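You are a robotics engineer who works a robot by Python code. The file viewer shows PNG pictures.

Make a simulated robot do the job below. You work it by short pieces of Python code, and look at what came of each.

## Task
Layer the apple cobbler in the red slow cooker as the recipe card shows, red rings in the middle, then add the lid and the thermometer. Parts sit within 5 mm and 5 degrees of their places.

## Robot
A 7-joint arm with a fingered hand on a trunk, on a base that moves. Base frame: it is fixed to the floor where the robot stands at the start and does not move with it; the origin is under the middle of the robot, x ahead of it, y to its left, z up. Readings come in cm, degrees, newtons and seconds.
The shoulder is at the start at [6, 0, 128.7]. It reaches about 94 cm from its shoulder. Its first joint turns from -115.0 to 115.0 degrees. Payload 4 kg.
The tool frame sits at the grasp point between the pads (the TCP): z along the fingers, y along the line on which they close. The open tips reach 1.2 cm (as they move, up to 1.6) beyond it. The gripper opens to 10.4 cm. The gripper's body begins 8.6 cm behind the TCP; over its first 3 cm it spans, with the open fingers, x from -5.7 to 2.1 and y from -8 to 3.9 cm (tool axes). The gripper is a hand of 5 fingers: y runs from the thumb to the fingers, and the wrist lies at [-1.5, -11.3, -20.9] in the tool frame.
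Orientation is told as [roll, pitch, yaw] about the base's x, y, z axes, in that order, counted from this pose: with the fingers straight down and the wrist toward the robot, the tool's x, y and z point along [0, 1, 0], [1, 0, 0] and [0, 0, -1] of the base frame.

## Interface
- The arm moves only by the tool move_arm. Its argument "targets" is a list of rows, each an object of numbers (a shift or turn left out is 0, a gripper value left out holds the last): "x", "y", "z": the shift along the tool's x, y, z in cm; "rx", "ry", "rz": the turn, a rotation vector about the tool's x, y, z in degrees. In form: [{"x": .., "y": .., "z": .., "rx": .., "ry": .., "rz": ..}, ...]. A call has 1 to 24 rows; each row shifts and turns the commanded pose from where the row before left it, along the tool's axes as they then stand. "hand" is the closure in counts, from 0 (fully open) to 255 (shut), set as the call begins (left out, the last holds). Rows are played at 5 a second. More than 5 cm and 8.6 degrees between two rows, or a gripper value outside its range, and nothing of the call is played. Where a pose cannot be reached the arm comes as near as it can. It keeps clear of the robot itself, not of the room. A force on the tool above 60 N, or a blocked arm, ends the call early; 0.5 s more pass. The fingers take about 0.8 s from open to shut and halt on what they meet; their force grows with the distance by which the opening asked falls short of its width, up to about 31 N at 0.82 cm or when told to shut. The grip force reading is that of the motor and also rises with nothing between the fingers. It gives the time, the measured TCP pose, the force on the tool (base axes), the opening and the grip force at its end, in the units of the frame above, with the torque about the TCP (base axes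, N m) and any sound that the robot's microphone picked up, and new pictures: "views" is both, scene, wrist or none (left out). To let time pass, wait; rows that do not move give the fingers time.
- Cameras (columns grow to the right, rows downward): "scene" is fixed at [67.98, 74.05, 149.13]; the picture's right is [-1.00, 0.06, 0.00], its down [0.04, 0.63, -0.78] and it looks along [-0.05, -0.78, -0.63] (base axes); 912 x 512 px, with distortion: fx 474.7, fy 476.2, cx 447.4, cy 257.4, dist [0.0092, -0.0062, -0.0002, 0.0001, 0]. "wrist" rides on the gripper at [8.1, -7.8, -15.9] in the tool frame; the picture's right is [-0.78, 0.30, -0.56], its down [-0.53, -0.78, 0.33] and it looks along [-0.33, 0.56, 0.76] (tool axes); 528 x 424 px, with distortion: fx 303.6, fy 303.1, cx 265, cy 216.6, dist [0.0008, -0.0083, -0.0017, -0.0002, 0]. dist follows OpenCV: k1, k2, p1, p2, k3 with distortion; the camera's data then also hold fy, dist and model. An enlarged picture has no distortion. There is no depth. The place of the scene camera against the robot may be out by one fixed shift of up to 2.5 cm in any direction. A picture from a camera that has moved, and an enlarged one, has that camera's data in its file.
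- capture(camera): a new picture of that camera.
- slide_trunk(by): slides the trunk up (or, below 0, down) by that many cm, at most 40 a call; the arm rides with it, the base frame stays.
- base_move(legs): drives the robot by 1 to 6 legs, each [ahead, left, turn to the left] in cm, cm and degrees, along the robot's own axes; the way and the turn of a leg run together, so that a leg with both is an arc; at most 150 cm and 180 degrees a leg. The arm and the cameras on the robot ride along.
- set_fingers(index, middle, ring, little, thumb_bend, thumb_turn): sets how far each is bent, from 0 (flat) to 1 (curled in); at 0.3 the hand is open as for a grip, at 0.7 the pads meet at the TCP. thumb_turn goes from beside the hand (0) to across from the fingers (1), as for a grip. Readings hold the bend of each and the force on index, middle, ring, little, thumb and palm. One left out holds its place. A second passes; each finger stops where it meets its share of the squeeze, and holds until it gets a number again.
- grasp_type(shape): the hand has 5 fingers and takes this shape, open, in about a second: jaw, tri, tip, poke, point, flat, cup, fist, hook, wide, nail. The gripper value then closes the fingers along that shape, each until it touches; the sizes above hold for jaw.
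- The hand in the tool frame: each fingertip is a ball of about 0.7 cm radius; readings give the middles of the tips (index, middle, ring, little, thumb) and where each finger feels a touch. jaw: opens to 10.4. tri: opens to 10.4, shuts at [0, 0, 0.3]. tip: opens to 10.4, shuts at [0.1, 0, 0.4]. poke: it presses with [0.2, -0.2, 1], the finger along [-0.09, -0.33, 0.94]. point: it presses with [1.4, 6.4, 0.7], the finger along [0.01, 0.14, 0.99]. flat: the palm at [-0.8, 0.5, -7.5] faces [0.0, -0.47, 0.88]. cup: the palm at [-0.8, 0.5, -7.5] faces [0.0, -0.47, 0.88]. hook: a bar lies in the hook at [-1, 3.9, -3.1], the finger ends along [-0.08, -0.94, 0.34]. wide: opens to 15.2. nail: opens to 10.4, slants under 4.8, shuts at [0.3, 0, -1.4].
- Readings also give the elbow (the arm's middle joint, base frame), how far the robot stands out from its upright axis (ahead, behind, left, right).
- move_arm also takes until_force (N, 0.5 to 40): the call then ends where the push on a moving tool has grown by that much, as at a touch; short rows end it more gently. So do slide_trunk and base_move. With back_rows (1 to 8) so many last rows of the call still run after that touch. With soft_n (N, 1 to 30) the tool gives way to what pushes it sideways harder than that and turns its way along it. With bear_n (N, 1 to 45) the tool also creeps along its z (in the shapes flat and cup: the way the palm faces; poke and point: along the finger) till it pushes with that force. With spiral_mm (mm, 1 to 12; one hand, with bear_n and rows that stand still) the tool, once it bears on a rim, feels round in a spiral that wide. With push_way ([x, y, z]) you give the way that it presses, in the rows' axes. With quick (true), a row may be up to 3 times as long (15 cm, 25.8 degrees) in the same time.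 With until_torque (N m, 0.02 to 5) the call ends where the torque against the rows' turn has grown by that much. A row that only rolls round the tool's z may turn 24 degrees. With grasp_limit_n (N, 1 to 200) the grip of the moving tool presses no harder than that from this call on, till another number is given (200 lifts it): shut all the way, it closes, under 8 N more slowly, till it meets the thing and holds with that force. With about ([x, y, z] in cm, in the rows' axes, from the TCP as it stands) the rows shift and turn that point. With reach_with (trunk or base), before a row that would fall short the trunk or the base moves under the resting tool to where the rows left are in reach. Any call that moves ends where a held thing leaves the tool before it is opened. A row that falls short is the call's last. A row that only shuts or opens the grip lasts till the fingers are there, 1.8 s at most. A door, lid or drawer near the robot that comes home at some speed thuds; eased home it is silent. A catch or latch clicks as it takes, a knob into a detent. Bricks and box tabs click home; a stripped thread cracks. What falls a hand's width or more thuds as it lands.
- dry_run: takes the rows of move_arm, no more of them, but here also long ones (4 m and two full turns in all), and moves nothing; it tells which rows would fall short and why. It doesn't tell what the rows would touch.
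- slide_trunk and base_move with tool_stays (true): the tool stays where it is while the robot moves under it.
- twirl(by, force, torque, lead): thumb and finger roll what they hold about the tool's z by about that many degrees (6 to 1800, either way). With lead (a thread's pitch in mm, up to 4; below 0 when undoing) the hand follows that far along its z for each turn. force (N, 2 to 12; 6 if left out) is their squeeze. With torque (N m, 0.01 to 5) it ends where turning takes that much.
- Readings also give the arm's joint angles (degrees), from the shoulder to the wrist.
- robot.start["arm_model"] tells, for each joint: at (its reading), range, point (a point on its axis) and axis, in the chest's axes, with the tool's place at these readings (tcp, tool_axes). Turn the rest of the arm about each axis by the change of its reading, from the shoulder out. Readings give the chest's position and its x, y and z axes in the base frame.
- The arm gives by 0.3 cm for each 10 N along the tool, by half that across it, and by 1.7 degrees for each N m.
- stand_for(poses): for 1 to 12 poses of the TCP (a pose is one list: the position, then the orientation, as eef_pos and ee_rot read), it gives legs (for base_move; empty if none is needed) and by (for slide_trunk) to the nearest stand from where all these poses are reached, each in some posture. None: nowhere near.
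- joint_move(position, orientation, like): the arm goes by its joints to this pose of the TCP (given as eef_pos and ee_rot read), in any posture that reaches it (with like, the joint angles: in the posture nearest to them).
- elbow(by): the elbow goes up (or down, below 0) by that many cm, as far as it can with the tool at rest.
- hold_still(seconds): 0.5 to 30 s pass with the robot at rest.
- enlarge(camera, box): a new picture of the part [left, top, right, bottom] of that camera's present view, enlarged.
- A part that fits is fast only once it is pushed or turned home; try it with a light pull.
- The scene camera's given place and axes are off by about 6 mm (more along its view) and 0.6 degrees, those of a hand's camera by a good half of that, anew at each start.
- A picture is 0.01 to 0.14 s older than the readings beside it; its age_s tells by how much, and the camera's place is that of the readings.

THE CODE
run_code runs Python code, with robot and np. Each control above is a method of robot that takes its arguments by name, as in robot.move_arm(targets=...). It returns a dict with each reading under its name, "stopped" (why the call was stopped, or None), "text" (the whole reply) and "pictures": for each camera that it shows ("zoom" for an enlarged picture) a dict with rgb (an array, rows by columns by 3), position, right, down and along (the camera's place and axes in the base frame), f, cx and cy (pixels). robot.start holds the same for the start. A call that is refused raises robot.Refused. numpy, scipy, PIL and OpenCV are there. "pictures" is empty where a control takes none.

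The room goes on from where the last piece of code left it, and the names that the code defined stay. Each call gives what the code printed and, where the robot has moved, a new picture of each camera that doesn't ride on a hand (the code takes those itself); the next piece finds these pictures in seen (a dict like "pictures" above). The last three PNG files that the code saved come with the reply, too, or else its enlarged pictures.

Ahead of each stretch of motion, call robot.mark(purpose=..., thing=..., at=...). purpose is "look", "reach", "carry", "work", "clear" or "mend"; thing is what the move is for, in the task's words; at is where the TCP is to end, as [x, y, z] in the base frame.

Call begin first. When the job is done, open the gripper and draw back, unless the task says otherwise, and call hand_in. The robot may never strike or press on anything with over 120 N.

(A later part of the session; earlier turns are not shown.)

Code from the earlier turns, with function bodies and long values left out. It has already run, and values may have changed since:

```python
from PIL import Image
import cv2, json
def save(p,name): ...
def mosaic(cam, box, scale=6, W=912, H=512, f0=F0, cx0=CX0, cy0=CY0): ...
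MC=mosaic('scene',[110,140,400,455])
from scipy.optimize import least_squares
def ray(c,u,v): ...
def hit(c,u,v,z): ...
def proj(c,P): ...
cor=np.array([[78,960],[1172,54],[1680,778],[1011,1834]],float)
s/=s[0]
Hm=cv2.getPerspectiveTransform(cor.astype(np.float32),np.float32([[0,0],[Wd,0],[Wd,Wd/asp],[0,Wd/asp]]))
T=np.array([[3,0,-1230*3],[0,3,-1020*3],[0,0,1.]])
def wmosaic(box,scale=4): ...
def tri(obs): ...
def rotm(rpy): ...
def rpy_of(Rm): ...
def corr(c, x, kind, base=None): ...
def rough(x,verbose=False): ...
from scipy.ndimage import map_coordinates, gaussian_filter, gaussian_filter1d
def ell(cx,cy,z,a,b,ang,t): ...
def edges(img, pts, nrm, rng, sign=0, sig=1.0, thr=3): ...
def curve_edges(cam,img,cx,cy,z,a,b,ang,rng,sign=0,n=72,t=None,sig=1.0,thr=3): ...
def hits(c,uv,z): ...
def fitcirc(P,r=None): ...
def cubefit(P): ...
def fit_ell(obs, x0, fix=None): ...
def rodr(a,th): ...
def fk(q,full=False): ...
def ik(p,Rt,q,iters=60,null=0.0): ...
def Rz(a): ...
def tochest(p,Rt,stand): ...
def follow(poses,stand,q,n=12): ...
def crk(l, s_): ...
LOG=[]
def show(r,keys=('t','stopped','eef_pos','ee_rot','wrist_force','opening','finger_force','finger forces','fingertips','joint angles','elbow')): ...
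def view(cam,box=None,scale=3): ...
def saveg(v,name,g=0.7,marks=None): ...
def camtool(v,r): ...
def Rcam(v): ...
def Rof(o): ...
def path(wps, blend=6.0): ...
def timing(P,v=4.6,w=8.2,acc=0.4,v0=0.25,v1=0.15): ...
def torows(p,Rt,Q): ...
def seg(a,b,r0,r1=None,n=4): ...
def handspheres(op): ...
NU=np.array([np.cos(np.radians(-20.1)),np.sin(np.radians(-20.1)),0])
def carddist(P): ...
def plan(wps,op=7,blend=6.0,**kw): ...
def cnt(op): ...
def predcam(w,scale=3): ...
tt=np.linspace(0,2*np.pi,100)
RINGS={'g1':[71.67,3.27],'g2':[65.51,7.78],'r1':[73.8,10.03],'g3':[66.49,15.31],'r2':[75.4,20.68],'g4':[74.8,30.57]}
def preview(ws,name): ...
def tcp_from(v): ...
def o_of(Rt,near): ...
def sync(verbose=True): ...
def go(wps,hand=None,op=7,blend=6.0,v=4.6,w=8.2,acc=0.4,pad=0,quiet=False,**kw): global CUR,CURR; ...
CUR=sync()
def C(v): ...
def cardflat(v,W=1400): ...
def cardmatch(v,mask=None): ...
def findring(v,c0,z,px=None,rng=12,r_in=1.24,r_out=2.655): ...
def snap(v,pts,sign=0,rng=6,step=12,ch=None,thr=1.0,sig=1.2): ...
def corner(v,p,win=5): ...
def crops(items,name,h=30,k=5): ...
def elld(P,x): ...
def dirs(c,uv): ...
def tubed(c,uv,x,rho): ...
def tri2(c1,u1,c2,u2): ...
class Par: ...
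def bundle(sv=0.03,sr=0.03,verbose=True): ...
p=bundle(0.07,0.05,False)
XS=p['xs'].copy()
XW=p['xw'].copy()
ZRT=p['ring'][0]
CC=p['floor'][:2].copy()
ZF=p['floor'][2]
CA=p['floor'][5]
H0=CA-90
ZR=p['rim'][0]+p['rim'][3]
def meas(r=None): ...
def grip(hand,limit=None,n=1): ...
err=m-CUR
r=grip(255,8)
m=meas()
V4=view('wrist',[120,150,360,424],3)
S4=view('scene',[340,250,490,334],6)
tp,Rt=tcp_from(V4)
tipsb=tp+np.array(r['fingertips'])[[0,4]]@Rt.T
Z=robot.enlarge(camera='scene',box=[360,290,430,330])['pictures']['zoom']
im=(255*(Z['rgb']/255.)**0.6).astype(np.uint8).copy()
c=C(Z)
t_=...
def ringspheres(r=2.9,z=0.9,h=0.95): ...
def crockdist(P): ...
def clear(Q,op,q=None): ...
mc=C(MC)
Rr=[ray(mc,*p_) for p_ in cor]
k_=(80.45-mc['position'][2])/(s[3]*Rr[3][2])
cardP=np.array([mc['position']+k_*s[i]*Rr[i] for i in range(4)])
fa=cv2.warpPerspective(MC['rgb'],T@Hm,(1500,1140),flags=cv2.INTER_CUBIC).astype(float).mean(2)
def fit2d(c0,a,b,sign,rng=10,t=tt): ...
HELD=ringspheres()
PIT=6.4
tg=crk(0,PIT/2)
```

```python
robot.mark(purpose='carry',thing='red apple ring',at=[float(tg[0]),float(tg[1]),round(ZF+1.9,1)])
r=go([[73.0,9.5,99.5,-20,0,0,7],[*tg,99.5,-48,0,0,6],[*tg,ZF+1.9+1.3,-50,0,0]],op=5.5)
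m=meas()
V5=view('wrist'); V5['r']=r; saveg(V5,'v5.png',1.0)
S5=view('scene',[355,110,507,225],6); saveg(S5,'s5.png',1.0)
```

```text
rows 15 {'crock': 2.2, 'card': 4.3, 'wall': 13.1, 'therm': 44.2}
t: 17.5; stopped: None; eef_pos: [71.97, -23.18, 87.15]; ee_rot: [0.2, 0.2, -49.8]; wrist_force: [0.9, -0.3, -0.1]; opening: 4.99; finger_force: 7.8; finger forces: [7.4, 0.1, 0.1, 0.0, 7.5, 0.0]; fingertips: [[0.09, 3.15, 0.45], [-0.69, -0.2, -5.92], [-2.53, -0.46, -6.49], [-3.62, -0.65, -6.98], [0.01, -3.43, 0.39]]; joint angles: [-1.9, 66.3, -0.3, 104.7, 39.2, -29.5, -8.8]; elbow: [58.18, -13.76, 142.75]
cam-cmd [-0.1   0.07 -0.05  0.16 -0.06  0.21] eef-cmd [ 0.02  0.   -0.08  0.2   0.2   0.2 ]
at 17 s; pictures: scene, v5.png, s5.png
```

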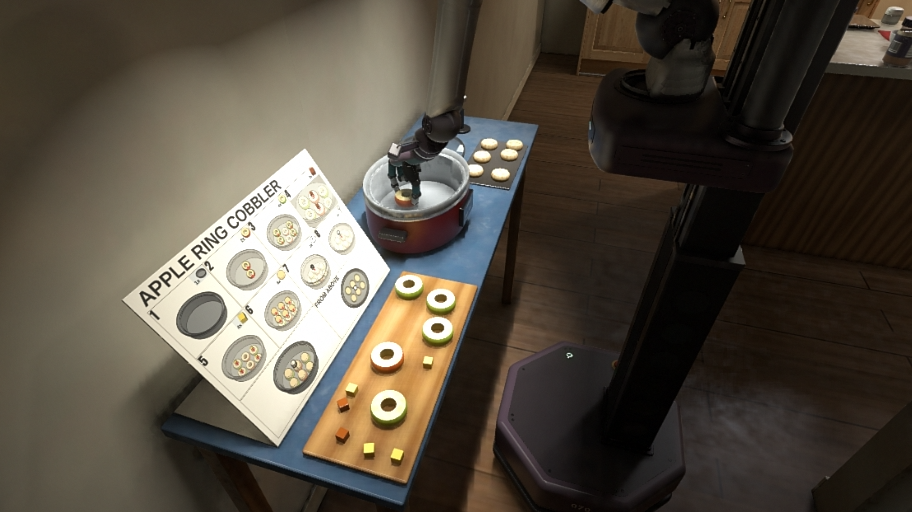

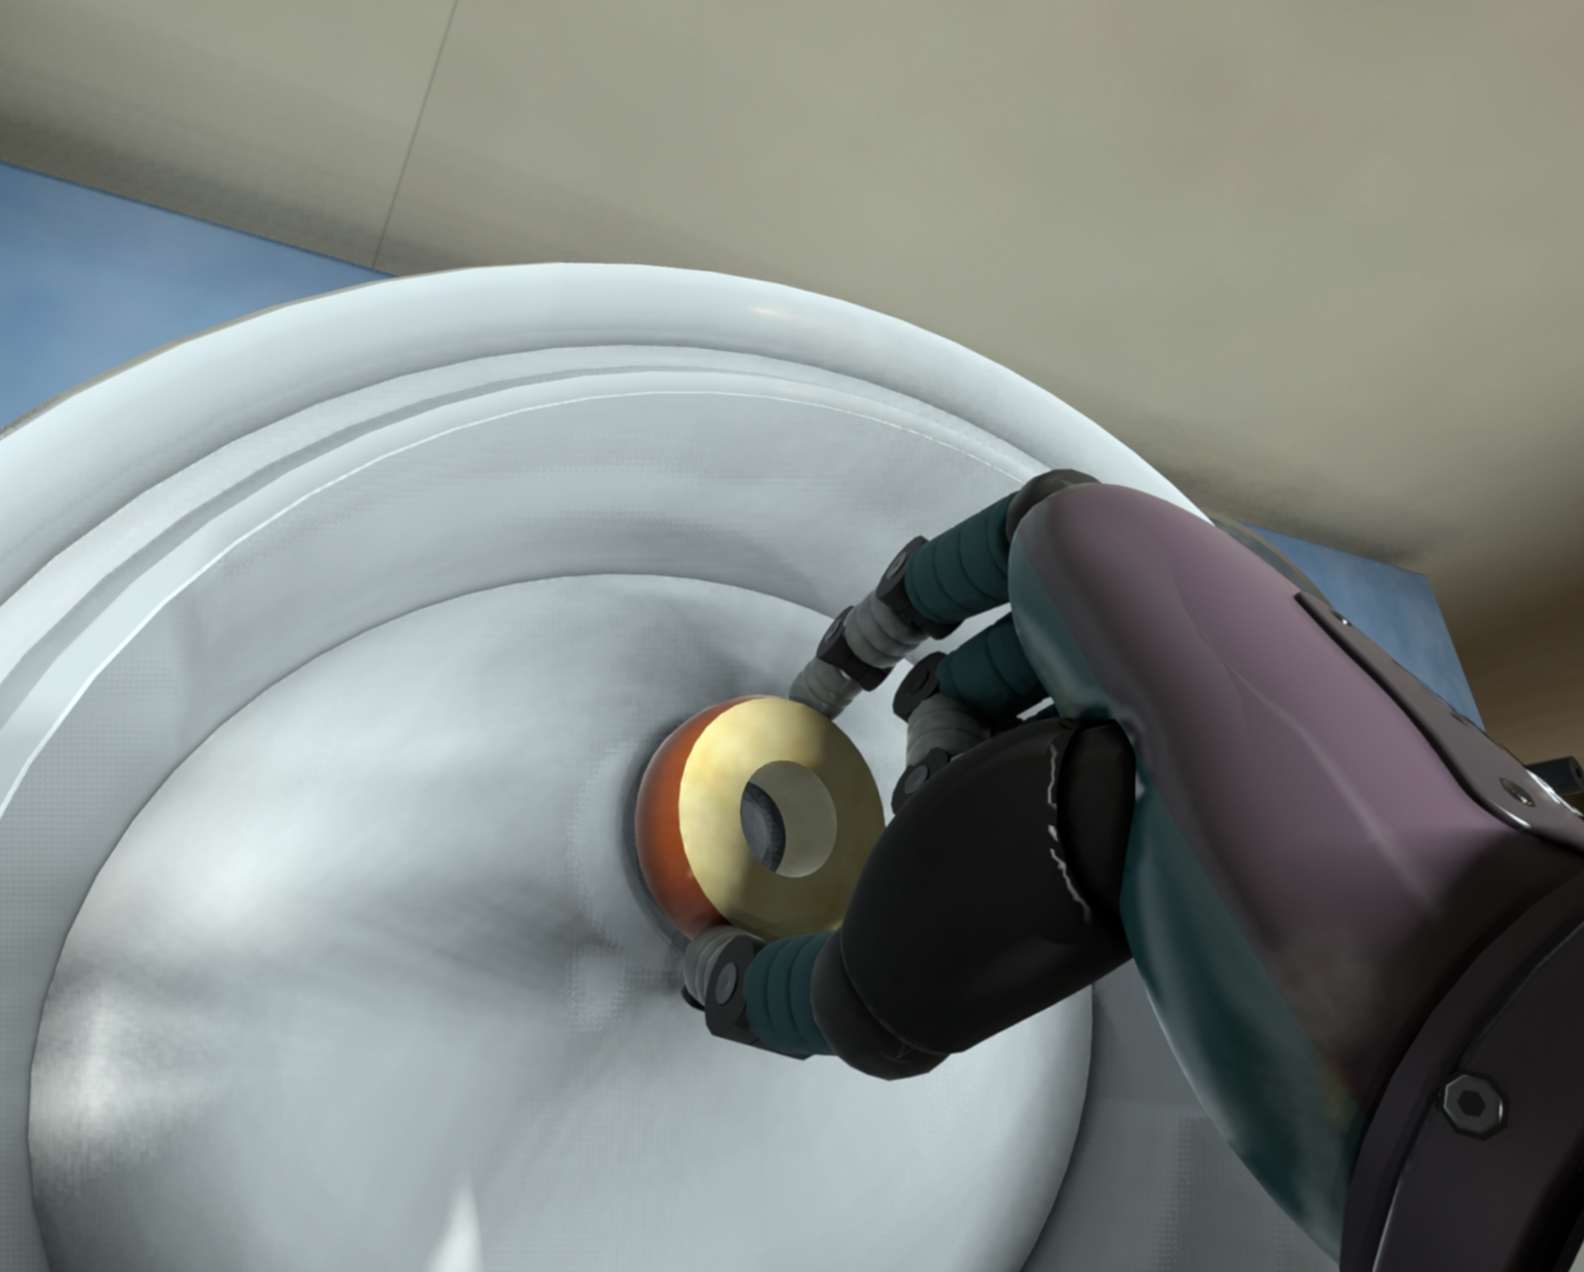

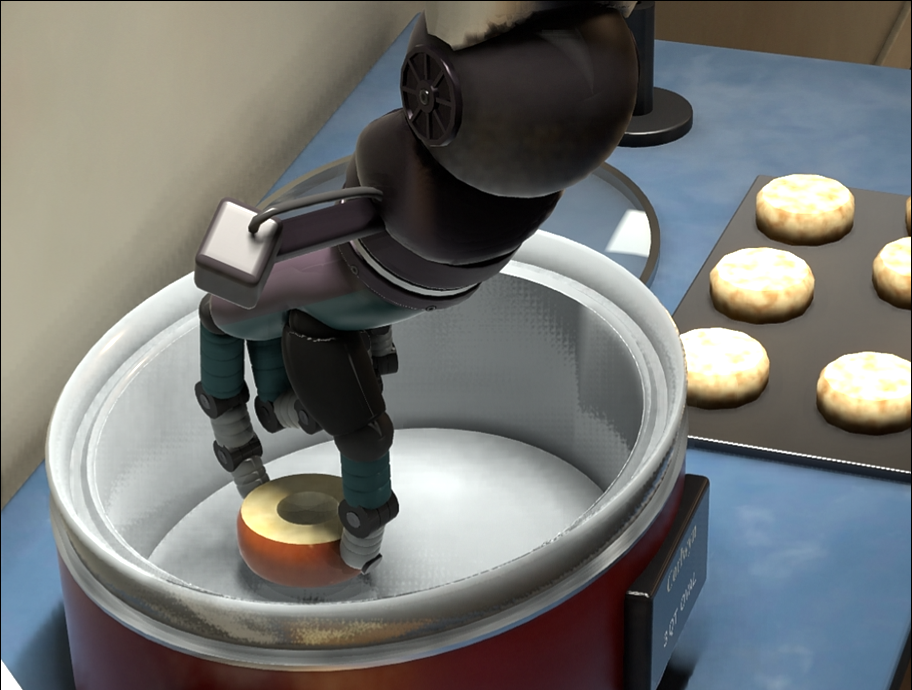

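```python
HM=np.zeros((1272,1584),np.uint8)
cv2.fillPoly(HM,[np.int32([(1584,1272),(1325,1272),(1200,1170),(1120,975),(950,1075),(890,1100),(790,1120),(650,1080),(650,990),(700,915),(825,920),(850,850),(880,810),(865,770),(890,700),(840,725),(780,700),(805,620),(850,560),(910,510),(1000,478),(1060,455),(1160,480),(1300,570),(1584,780)])],1)
def nothand(v,e):
    if v['kind']!='wrist' or len(e)==0: return np.ones(len(e),bool)
    u=((e[:,0]-v['cx'])/v['f']*910.8+795).astype(int).clip(0,1583); w=((e[:,1]-v['cy'])/v['f']*910.8+649.8).astype(int).clip(0,1271)
    return HM[w,u]==0
def crockfit(v,rng=10):
    c=C(v); g=v['rgb'].astype(float).mean(2); x=np.array([*CC,ZF,12.5,9.8,CA])
    for rg in (rng,4):
        e=curve_edges(c,g,*x,rg,-1,n=240,sig=1.2,thr=1.2); e=e[nothand(v,e)]
        P=hits(c,e,ZR-1.0); e=e[elld(P,np.r_[CC,0,12.5,9.8,CA])<-0.1]
        f=lambda y: np.r_[elld(hits(c,e,y[2]),np.r_[y[:3],12.5,9.8,y[3]]),(y[2]-ZF)*0.1,(y[3]-CA)*0.05]
        so=least_squares(f,[*x[:3],x[5]],loss='cauchy',f_scale=0.02); x=np.r_[so.x[:3],12.5,9.8,so.x[3]]
    inl=np.abs(so.fun[:-2])<0.04
    return x,e[inl]
def circ3(c3,n,r_,t):
    a=np.cross(n,[0,1,0]); a/=np.linalg.norm(a); b=np.cross(n,a); return c3+r_*(np.outer(np.cos(t),a)+np.outer(np.sin(t),b))
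def cedges(v,c,P,Pn,Po,rng,thr=3,sig=1.0):
    p_=proj(c,P); tg=proj(c,Pn)-p_; tg/=np.linalg.norm(tg,axis=1)[:,None]; nr=np.stack([tg[:,1],-tg[:,0]],1)
    ts=np.arange(-rng,rng+0.01,0.25); XY=p_[:,None,:]+ts[None,:,None]*nr[:,None,:]; g=0
    img=np.sqrt(v['rgb'].astype(float)/255)*255
    for ch in range(3):
        pr=sum(map_coordinates(img[...,ch],[XY[...,1]+k*tg[:,None,1],XY[...,0]+k*tg[:,None,0]],order=1,mode='nearest') for k in(-1,0,1))/3
        g=g+(gaussian_filter1d(pr,sig*4,axis=1,order=1)*4)**2
    g=np.sqrt(g); i=g.argmax(1); ok=(i>0)&(i<len(ts)-1)&(g.max(1)>thr)
    e=p_+ts[i][:,None]*nr; ok&=(e[:,0]>3)&(e[:,1]>3)&(e[:,0]<img.shape[1]-4)&(e[:,1]<img.shape[0]-4)
    e=e[ok]; return e[nothand(v,e)]
def planehit(c,e,c3,n):
    d=dirs(c,e); return c['position']+d*(((c3-c['position'])@n)/(d@n))[:,None]
def nrm(a,b): n=np.array([a,b,1.]); return n/np.linalg.norm(n)
def ringfit(v,c0,fixz=False,tilt=True,radii=(1.24,2.65),rngs=(10,5,3)):
    c=C(v); x=np.r_[c0,0,0]; t=np.linspace(0,2*np.pi,90,endpoint=False)
    for rg in rngs:
        n=nrm(*x[3:]); E=[cedges(v,c,circ3(x[:3],n,r_,t),circ3(x[:3],n,r_,t+1e-3),None,rg) for r_ in radii]
        def f(y):
            n=nrm(*y[3:]); return np.r_[np.concatenate([np.linalg.norm(planehit(c,e,y[:3],n)-y[:3],axis=1)-r_ for e,r_ in zip(E,radii)]),(y[2]-c0[2])*(10 if fixz else 0.01),y[3:]*(0.02 if tilt and rg!=rngs[0] else 30)]
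        so=least_squares(f,x,loss='cauchy',f_scale=0.03 if rg==rngs[0] else 0.012); x=so.x
    inl=np.abs(so.fun[:-3])<0.03
    return x,np.vstack(E)[inl]
def tocrock(p,cf=None):
    c_,a=(CC,CA) if cf is None else (cf[:2],cf[5]); a=np.radians(a); d=np.array(p[:2])-c_
    return np.array([d@[np.cos(a),np.sin(a)],d@[np.sin(a),-np.cos(a)]])
def fromcrock(l,s_,cf):
    a=np.radians(cf[5]); return cf[:2]+l*np.array([np.cos(a),np.sin(a)])+s_*np.array([np.sin(a),-np.cos(a)])
cf,ec=crockfit(V5); print('crock',cf.round(2),len(ec))
tp,Rt=tcp_from(V5)
xr,er=ringfit(V5,tp+Rt@[-0.05,-0.1,-0.05]); print('ring',xr.round(3),len(er),'in tool',(Rt.T@(xr[:3]-tp)).round(2),'in crock',tocrock(xr,cf).round(2),'gap',xr[2]-1.9-cf[2])
xs_,es=ringfit(S5,xr[:3],fixz=True,tilt=False); print('scene',xs_.round(2),len(es),tocrock(xs_).round(2))
saveg(V5,'d.png',1.0,list(ec)+list(er))
```

```text
crock [ 68.92 -22.2   84.08  12.5    9.8   69.92] 106
ring [ 7.1712e+01 -2.3021e+01  8.7325e+01 -2.0000e-03 -7.0000e-03] 124 in tool [-0.05 -0.16 -0.15] in crock [0.18 2.91] gap 1.3463641609583306
scene [ 7.173e+01 -2.286e+01  8.733e+01 -1.000e-02 -1.000e-02] 140 [0.23 2.87]
at 17 s; pictures: d.png
```

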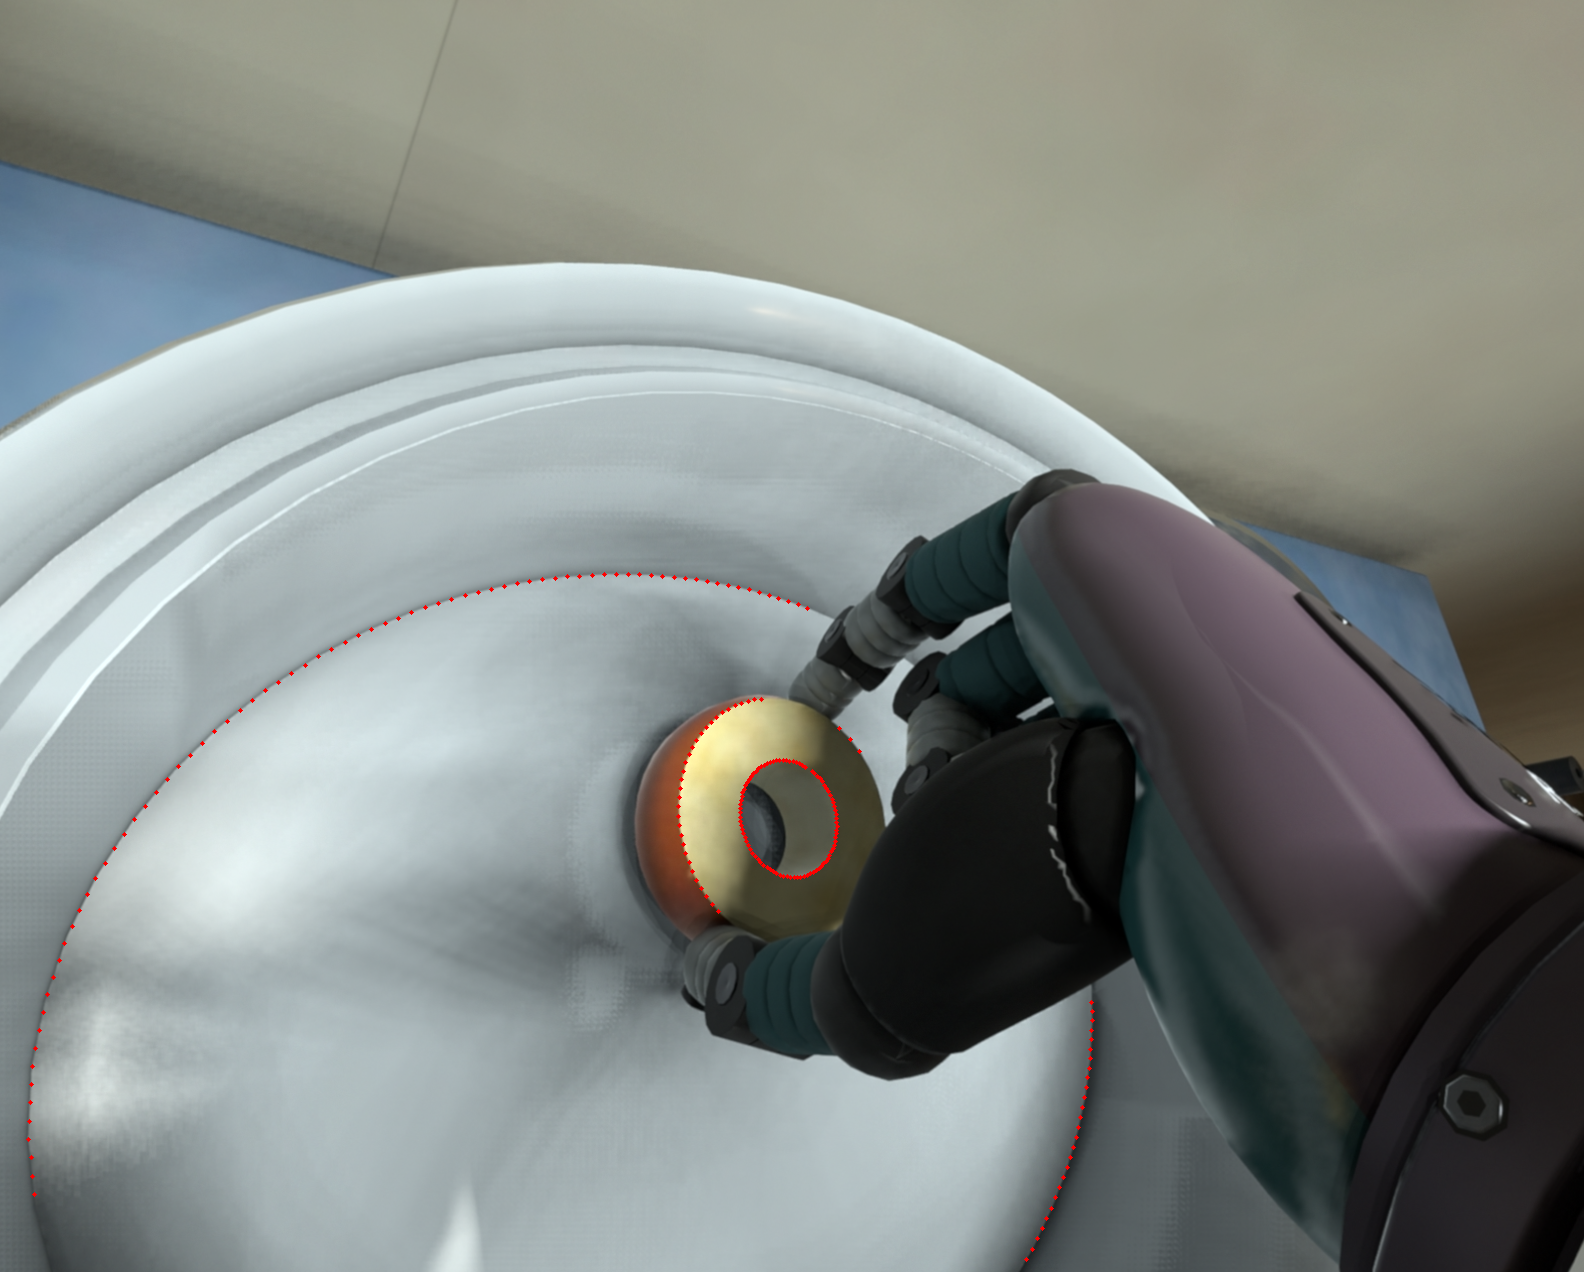

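```python
np.set_printoptions(suppress=True,linewidth=160)
def shift(d,**kw):
    w=CUR.copy(); w[:len(d)]+=d; return go([w],**kw)
d=fromcrock(0,PIT/2,cf)-xr[:2]; gap=xr[2]-1.9-cf[2]
r=go([CUR+np.r_[d,-gap*0.55,0,0,0],CUR+np.r_[d,-gap-0.03,0,0,0]],v=0.6,op=5.5,blend=0.3,until_force=4,pad=2)
m=meas(); print(r.get('mean force'))
V6=view('wrist'); cf6,ec=crockfit(V6); tp,Rt=tcp_from(V6); x6,er=ringfit(V6,tp+Rt@[-0.05,-0.16,-0.15]); print(cf6.round(2),x6.round(3),tocrock(x6,cf6).round(2),'gap',x6[2]-1.9-cf6[2])
```

```text
rows 7 {'crock': 1.9, 'card': 9.9, 'wall': 12.9, 'therm': 44.0}
t: 19.1; stopped: None; eef_pos: [72.29, -23.42, 85.78]; ee_rot: [0.2, 0.2, -49.8]; wrist_force: [-0.4, 0.1, -0.8]; opening: 4.99; finger_force: 8.1; finger forces: [7.5, 0.0, 0.0, 0.0, 7.5, 0.0]; fingertips: [[0.09, 3.15, 0.45], [-0.69, -0.2, -5.92], [-2.53, -0.46, -6.49], [-3.62, -0.65, -6.98], [0.01, -3.43, 0.39]]; joint angles: [-1.5, 68.6, -0.1, 102.9, 38.4, -29.9, -8.4]; elbow: [58.5, -14.13, 141.75]
cam-cmd [-0.14 -0.06  0.12  0.08 -0.13  0.17] eef-cmd [ 0.12  0.04 -0.08  0.2   0.2   0.2 ]
[0.21, 0.21, -0.91]
[ 68.89 -22.33  84.2   12.5    9.8   69.83] [ 71.88  -23.419  86.126   0.001  -0.009] [0.01 3.18] gap 0.022746050453221756
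at 19 s; pictures: scene, 189_zoom.png, 190_zoom.png, 191_zoom.png
```

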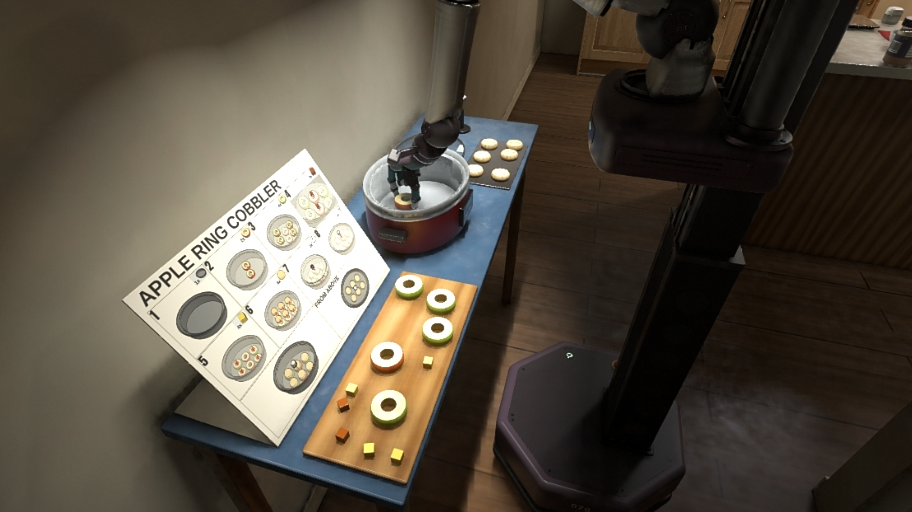

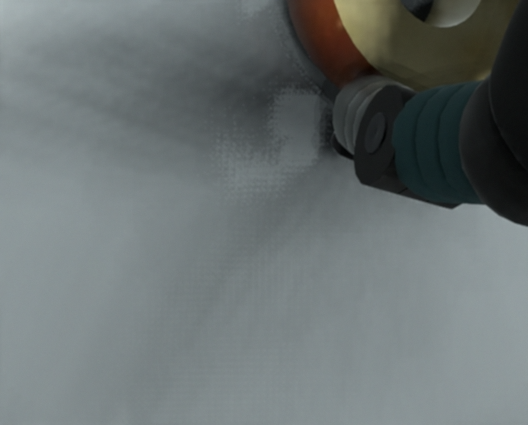

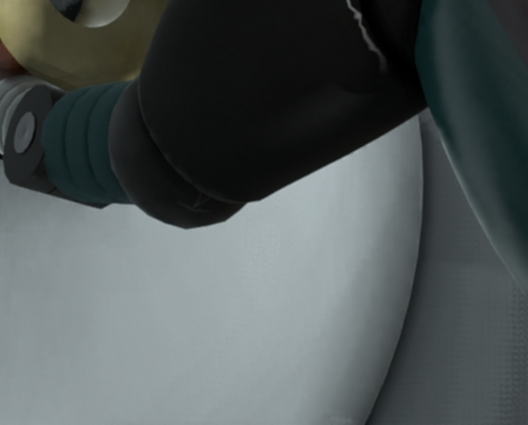

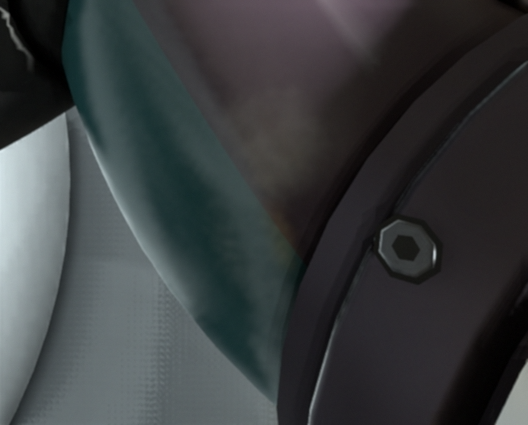

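```python
OFF=np.array([-0.1,0.07,-0.05])
def tiny(): Image.fromarray(np.zeros((8,8,3),np.uint8)).save('t.png')
def small(v,name,w=700,g=0.85,marks=None):
    im=(255*(v['rgb']/255.)**g).astype(np.uint8).copy()
    if marks is not None:
        for p_ in marks: cv2.circle(im,(int(round(p_[0])),int(round(p_[1]))),2,(255,0,0),-1)
    k=w/im.shape[1]; Image.fromarray(cv2.resize(im,None,fx=k,fy=k,interpolation=cv2.INTER_AREA)).save(name)
def picktarget(c2,z,yaw,inhand=(-0.03,-0.13)):
    Rt=Rof([yaw,0,0]); return np.r_[np.array(c2)-(Rt@[*inhand,0])[:2]-OFF[:2],z,yaw,0,0]
def fl(w): return [round(float(a),1) for a in w[:3]]
robot.mark(purpose='clear',thing='red apple ring',at=fl(CUR))
r=grip(cnt(7.0)); HELD=np.zeros((0,4))
V6=view('wrist',[180,200,330,340]); tp,Rt=tcp_from(V6); x6,er=ringfit(V6,tp+Rt@[-0.05,-0.16,-0.15]); print('after release, in tool',(Rt.T@(x6[:3]-tp)).round(2),x6[3:].round(3))
g_=picktarget(RINGS['r2'],ZRT-0.25,10)
robot.mark(purpose='reach',thing='red apple ring',at=fl(g_))
r=go([[*CUR[:2],98.5,-48,0,0,6],[73.5,6,98.5,-5,0,0,8],[*g_[:2],91,10,0,0,4],g_],op=7.2)
m=meas()
V7=view('wrist',[120,170,360,400]); tp,Rt=tcp_from(V7); x7,er=ringfit(V7,np.r_[RINGS['r2'],ZRT]); print('ring',x7.round(2),'in tool',(Rt.T@(x7[:3]-tp)).round(2),len(er))
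small(V7,'v.png',500,marks=er)
```

```text
t: 20.6; stopped: None; eef_pos: [72.28, -23.44, 85.79]; ee_rot: [0.2, 0.2, -49.8]; wrist_force: [0.3, 0.3, 0.6]; opening: 7.2; finger_force: 0.1; finger forces: [0.1, 0.0, 0.0, 0.0, 0.1, 0.0]; fingertips: [[-0.06, 4.31, 0.46], [-0.86, -0.46, -4.8], [-2.48, -0.63, -5.62], [-3.69, -0.78, -6.37], [-0.01, -4.3, 0.32]]; joint angles: [-1.5, 68.6, -0.1, 102.9, 38.4, -29.8, -8.4]; elbow: [58.5, -14.13, 141.75]
after release, in tool [-0.03 -0.15 -0.13] [ 0.009 -0.006]
rows 17 {'crock': 1.6, 'card': 5.4, 'wall': 12.6, 'therm': 44.0}
t: 24.5; stopped: None; eef_pos: [74.99, 21.33, 83.1]; ee_rot: [0.0, 0.1, 9.8]; wrist_force: [-0.4, 0.1, -0.9]; opening: 7.2; finger_force: 0.0; finger forces: [0.1, 0.0, 0.1, 0.0, 0.0, 0.0]; fingertips: [[0.01, 4.23, 0.38], [-0.86, -0.46, -4.8], [-2.48, -0.63, -5.62], [-3.58, -0.81, -6.22], [-0.01, -4.3, 0.32]]; joint angles: [-41.8, 75.2, 10.6, 91.6, 36.7, -29.1, -27.3]; elbow: [58.75, 8.73, 137.49]
cam-cmd [-0.19 -0.08 -0.02 -0.11  0.05  0.14] eef-cmd [-0.06  0.11  0.03 -0.2   0.    0.1 ]
ring [74.79 20.92 83.34  0.    0.  ] in tool [-0.2 -0.1 -0.3] 125
at 25 s; pictures: scene, v.png
```

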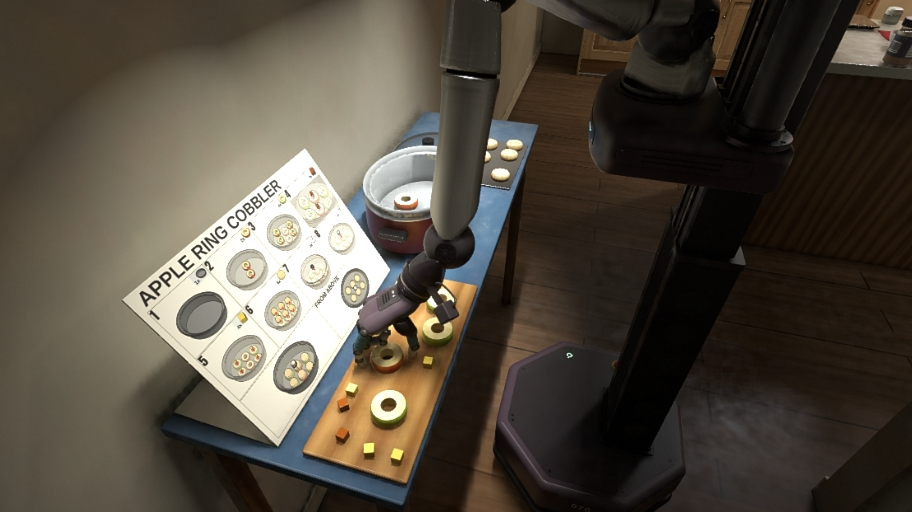

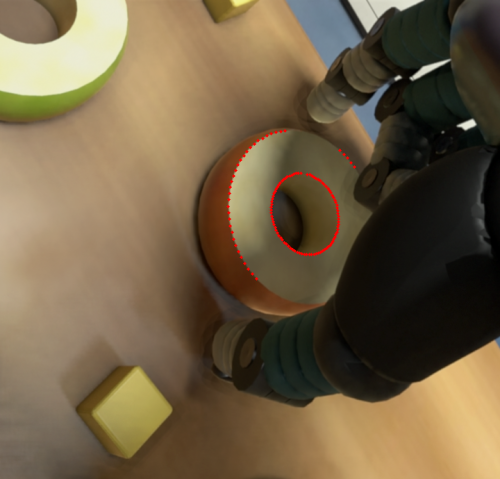

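```python
def inhand(guess=(-0.05,-0.15,-0.3)):
    v=view('wrist',[190,210,310,330]); tp,Rt=tcp_from(v); x,e=ringfit(v,tp+Rt@np.array(guess)); h=Rt.T@(x[:3]-tp)
    print('in tool',h.round(2),'tilt',np.degrees(x[3:]).round(1),len(e)); return h
def placetarget(l,s_,yawrel,h,ztop,gap):
    Rt=Rof([yawrel+H0,0,0]); o=Rt@h
    return np.r_[crk(l,s_)-o[:2]-OFF[:2],ztop+gap-o[2]-OFF[2],yawrel+H0,0,0]
def look_ring(h,l,s_,name='v.png'):
    v=view('wrist'); v['r']=LOG[-1]; cf,ec=crockfit(v); tp,Rt=tcp_from(v); x,er=ringfit(v,tp+Rt@h)
    gap=x[2]-1.9-cf[2]; d=fromcrock(l,s_,cf)-x[:2]
    print('crock',cf.round(2),len(ec),'| ring in tool',(Rt.T@(x[:3]-tp)).round(2),'tilt',np.degrees(x[3:]).round(1),len(er),'in crock',tocrock(x,cf).round(2),'gap',round(gap,2),'d',d.round(2))
    small(v,name,800,marks=list(ec)+list(er)); CV.append((v,cf,ec,CUR.copy())); return d,gap,v,cf
CV=[(V5,cf,None,None)]
r=grip(255); print(r['touch']); h=inhand(); HELD=ringspheres(z=0.65)
p_=placetarget(0,-PIT/2,55,h,ZF+1.9,2.2)
robot.mark(purpose='carry',thing='red apple ring',at=fl(p_-[0,0,2.2,0,0,0]))
r=go([[*CUR[:2],90,10,0,0,4],[71,4,99.5,20,0,0,8],[*p_[:2],99.5,p_[3],0,0,6],p_],op=5.5)
m=meas(); d,gap,v,cf=look_ring(h,0,-PIT/2)
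```

```text
t: 26.4; stopped: None; eef_pos: [75.01, 21.32, 83.1]; ee_rot: [0.1, 0.0, 9.8]; wrist_force: [-0.9, 0.3, 0.2]; opening: 4.97; finger_force: 7.6; finger forces: [7.2, 0.0, 0.0, 0.0, 7.4, 0.0]; fingertips: [[0.0, 3.09, 0.45], [-0.89, -0.34, -5.37], [-2.6, -0.68, -6.09], [-3.65, -0.76, -6.7], [0.02, -3.6, 0.3]]; joint angles: [-41.8, 75.3, 10.6, 91.6, 36.7, -29.2, -27.2]; elbow: [59.01, 8.71, 137.66]
[[-0.11, 2.59, 0.38], None, None, None, [-0.11, -2.99, 0.32]]
in tool [-0.3  -0.28 -0.28] tilt [0.5 0.5] 125
rows 16 {'crock': 2.5, 'card': 6.6, 'wall': 17.4, 'therm': 41.2}
t: 31.0; stopped: None; eef_pos: [66.15, -20.63, 87.93]; ee_rot: [0.1, 0.0, 35.1]; wrist_force: [0.5, 0.7, -1.5]; opening: 4.95; finger_force: 7.8; finger forces: [6.9, 0.0, 0.1, 0.0, 7.2, 0.0]; fingertips: [[0.0, 3.09, 0.45], [-0.95, -0.32, -5.79], [-2.54, -0.43, -6.61], [-3.75, -0.61, -6.88], [0.02, -3.5, 0.28]]; joint angles: [57.5, 81.0, 44.7, 103.4, -46.9, 10.7, -53.5]; elbow: [35.06, -37.87, 134.43]
cam-cmd [-0.01  0.1   0.17 -0.09  0.04  0.12] eef-cmd [ 0.06  0.05  0.02 -0.11  0.1   0.  ]
crock [ 68.77 -22.37  84.17  12.5    9.8   70.23] 69 | ring in tool [-0.28 -0.31 -0.35] tilt [1.  0.3] 130 in crock [ 0.37 -3.09] gap 2.36 d [-0.23 -0.31]
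at 31 s; pictures: scene, v.png
```

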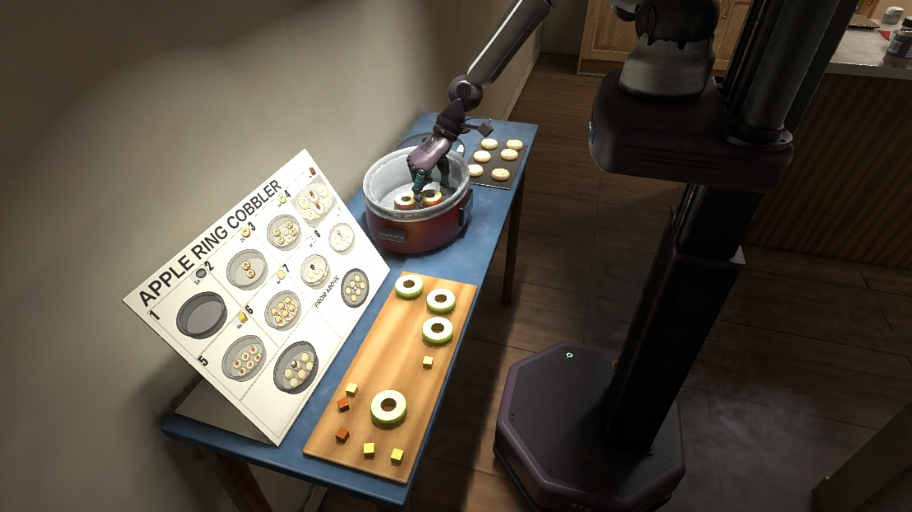

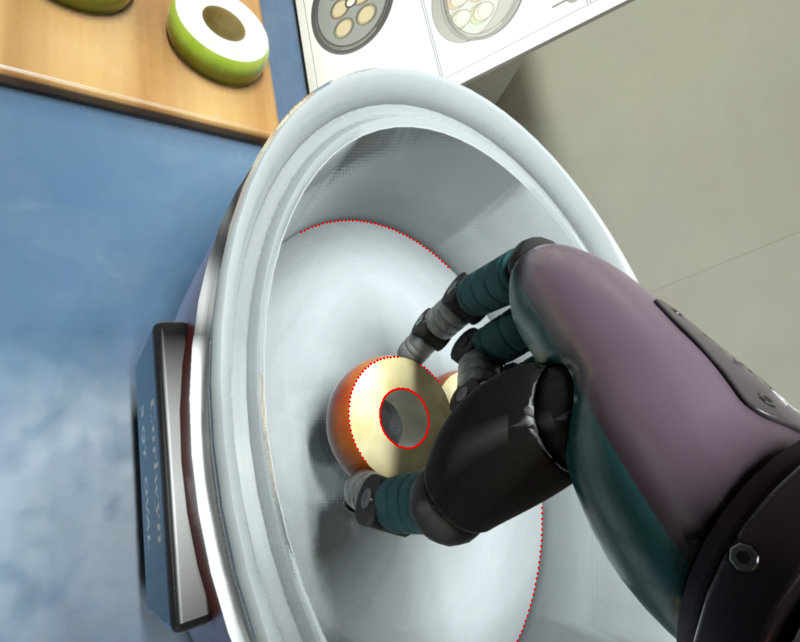

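```python
S6=view('scene',[360,140,480,225],6)
c=C(S6); x1,e1=ringfit(S6,np.r_[crk(0,3.2),ZF+1.9],fixz=True,tilt=False); print('first',tocrock(x1).round(2),len(e1))
x2,e2=ringfit(S6,np.r_[crk(0.3,-3.1),ZF+1.9+2.33],fixz=True,tilt=False); print('held',tocrock(x2).round(2),len(e2))
small(S6,'s.png',720,marks=list(e1)+list(e2))
```

```text
first [-0.04  3.2 ] 132
held [ 0.36 -3.07] 134
at 31 s; pictures: s.png
```

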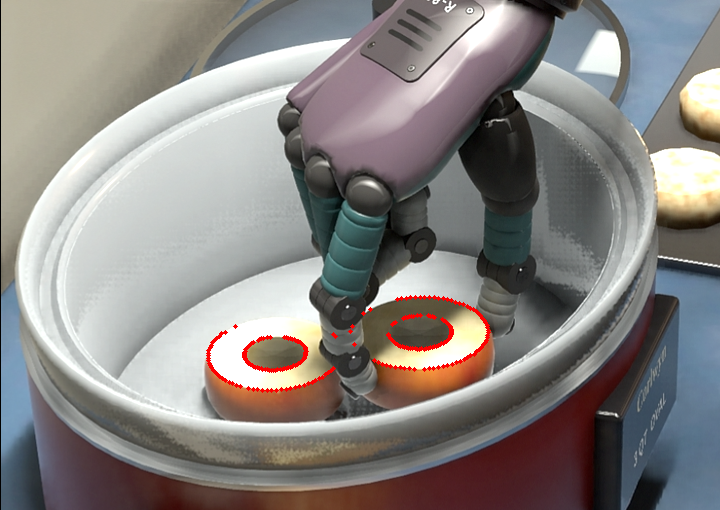

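```python
def setdown(d,gap,extra=0.04,op=5.5):
    r=go([CUR+np.r_[d,-min(gap*0.3,0.6),0,0,0],CUR+np.r_[d,-gap-extra,0,0,0]],v=0.7,op=op,blend=0.3,until_force=4,pad=2,quiet=True)
    print('setdown',r['stopped'],r.get('mean force'),r['eef_pos'],r['t']); return r
def check_ring(h,l,s_):
    v=view('wrist'); cf,ec=crockfit(v); tp,Rt=tcp_from(v); x,er=ringfit(v,tp+Rt@h); e=tocrock(x,cf)-[l,s_]
    print('placed error',e.round(2),'gap',round(x[2]-1.9-cf[2],2),len(ec),len(er)); return e,x[2]-1.9-cf[2]
def at_ring(k):
    v=view('wrist',[120,170,360,400]); tp,Rt=tcp_from(v); x,er=ringfit(v,np.r_[RINGS[k],ZRT]); h=Rt.T@(x[:3]-tp); print(k,'in tool',h.round(2),len(er)); small(v,'g.png',400,marks=er); return h
r=setdown(d,gap); assert r['stopped'] is None
e,g0=check_ring(h,0,-PIT/2); assert np.abs(e).max()<0.15 and abs(g0)<0.15
robot.mark(purpose='clear',thing='red apple ring',at=fl(CUR))
r=grip(cnt(7.0)); HELD=np.zeros((0,4))
g_=picktarget(RINGS['g4']+[0,-0.15],ZRT-0.25,15)
robot.mark(purpose='reach',thing='green apple ring',at=fl(g_))
r=go([[*CUR[:2],98.5,CUR[3],0,0,6],[70,6,98.5,22,0,0,8],[*g_[:2],91,15,0,0,4],g_],op=7.2)
m=meas(); h=at_ring('g4')
```

```text
setdown None [0.34, -0.08, 0.59] [65.89, -20.92, 85.67] 33.0
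placed error [-0.11 -0.19] gap 0.09 66 128
Traceback (most recent call last):
  File "code31", line 11, in <module>
    e,g0=check_ring(h,0,-PIT/2); assert np.abs(e).max()<0.15 and abs(g0)<0.15
                                        ^^^^^^^^^^^^^^^^^^^^^^^^^^^^^^^^^^^^^
AssertionError
at 33 s; pictures: scene, 247_zoom.png, 248_zoom.png, 249_zoom.png
```

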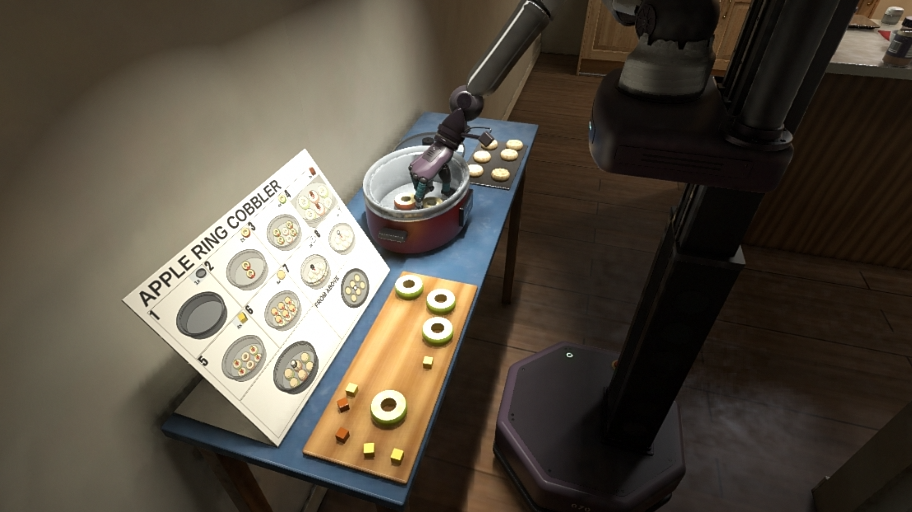

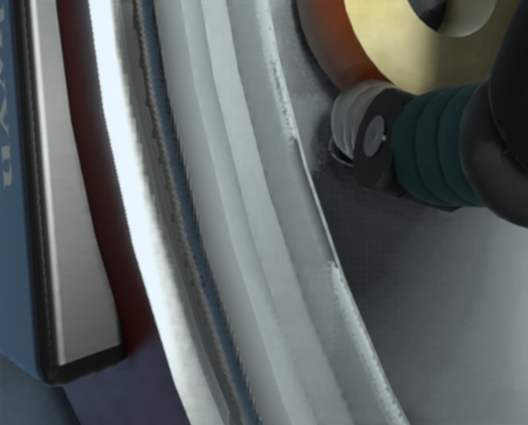

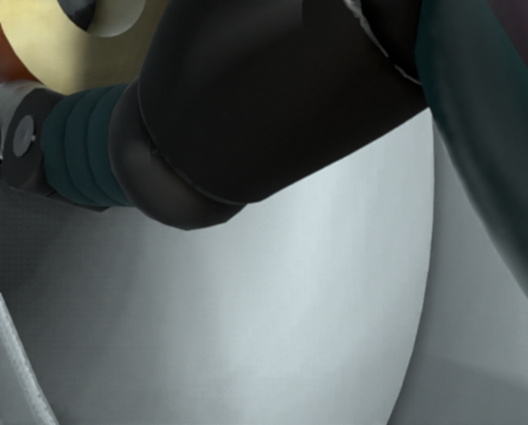

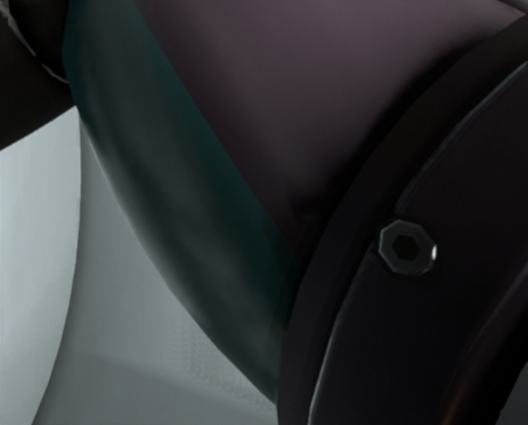

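```python
def scene_rings(ls,z=None,name='s.png'):
    S_=view('scene',[360,140,480,225],6); mk=[]; out=[]
    for l,s_ in ls:
        x,e=ringfit(S_,np.r_[crk(l,s_),ZF+1.9 if z is None else z],fixz=True,tilt=False,rngs=(7,4,3)); mk+=list(e); out.append(tocrock(x)-[l,s_]); print((l,s_),'err',out[-1].round(2),len(e))
    small(S_,name,720,marks=mk); return out
scene_rings([(0,3.2),(0,-3.2)]); m=meas()
v=view('wrist'); cf,ec=crockfit(v); tp,Rt=tcp_from(v); x,er=ringfit(v,tp+Rt@h); print(cf.round(2),x.round(2),(Rt.T@(x[:3]-tp)).round(2))
```

```text
(0, 3.2) err [-0.03  0.  ] 123
(0, -3.2) err [-0.11 -0.03] 124
cam-cmd [ 0.03 -0.04  0.13 -0.19 -0.05  0.08] eef-cmd [ 0.03  0.07  0.17 -0.11  0.1   0.  ]
[ 69.04 -22.44  84.02  12.5    9.8   70.92] [ 65.8  -21.43  86.01   0.01   0.02] [-0.29 -0.3  -0.37]
at 33 s; pictures: s.png
```

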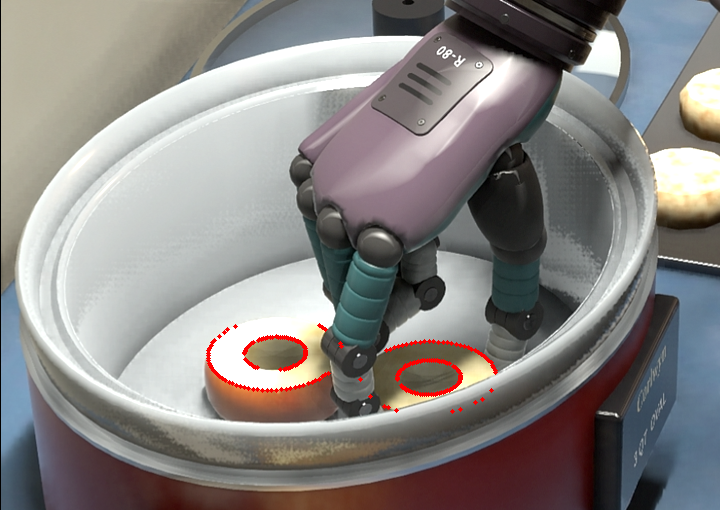

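```python
V8=v
robot.mark(purpose='clear',thing='red apple ring',at=fl(CUR))
r=grip(cnt(7.0)); HELD=np.zeros((0,4))
g_=picktarget(RINGS['g4']+[0,-0.15],ZRT-0.25,15)
robot.mark(purpose='reach',thing='green apple ring',at=fl(g_))
r=go([[*CUR[:2],98.5,CUR[3],0,0,6],[70,6,98.5,22,0,0,8],[*g_[:2],91,15,0,0,4],g_],op=7.2)
m=meas(); h=at_ring('g4')
V9=view('wrist'); V9['r']=r; saveg(V9,'v.png',1.0)
```

```text
t: 34.4; stopped: None; eef_pos: [65.79, -21.07, 85.62]; ee_rot: [0.1, 0.0, 35.1]; wrist_force: [-0.3, 0.2, 0.3]; opening: 7.38; finger_force: 0.2; finger forces: [0.0, 0.0, 0.1, 0.1, 0.0, 0.1]; fingertips: [[0.01, 4.33, 0.43], [-0.9, -0.47, -4.78], [-2.51, -0.64, -5.62], [-3.74, -0.79, -6.26], [-0.02, -4.32, 0.38]]; joint angles: [57.9, 84.7, 43.7, 101.0, -47.9, 10.4, -55.5]; elbow: [34.82, -38.0, 131.88]
rows 19 {'crock': 1.9, 'card': 9.6, 'wall': 17.5, 'therm': 40.5}
t: 39.4; stopped: None; eef_pos: [74.33, 31.14, 83.12]; ee_rot: [0.0, 0.0, 15.1]; wrist_force: [0.8, -0.2, -0.3]; opening: 7.38; finger_force: 0.1; finger forces: [0.1, 0.0, 0.0, 0.0, 0.0, 0.1]; fingertips: [[0.0, 4.21, 0.38], [-0.9, -0.47, -4.78], [-2.54, -0.7, -5.6], [-3.59, -0.91, -6.01], [-0.02, -4.32, 0.38]]; joint angles: [-57.9, 77.0, 2.9, 81.3, 51.2, -21.0, -31.7]; elbow: [54.6, 17.0, 136.62]
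cam-cmd [-0.05  0.11  0.06  0.27 -0.12 -0.04] eef-cmd [-0.06  0.21  0.05  0.1   0.    0.  ]
g4 in tool [-0.13 -0.15 -0.31] 127
at 39 s; pictures: scene, g.png, v.png
```

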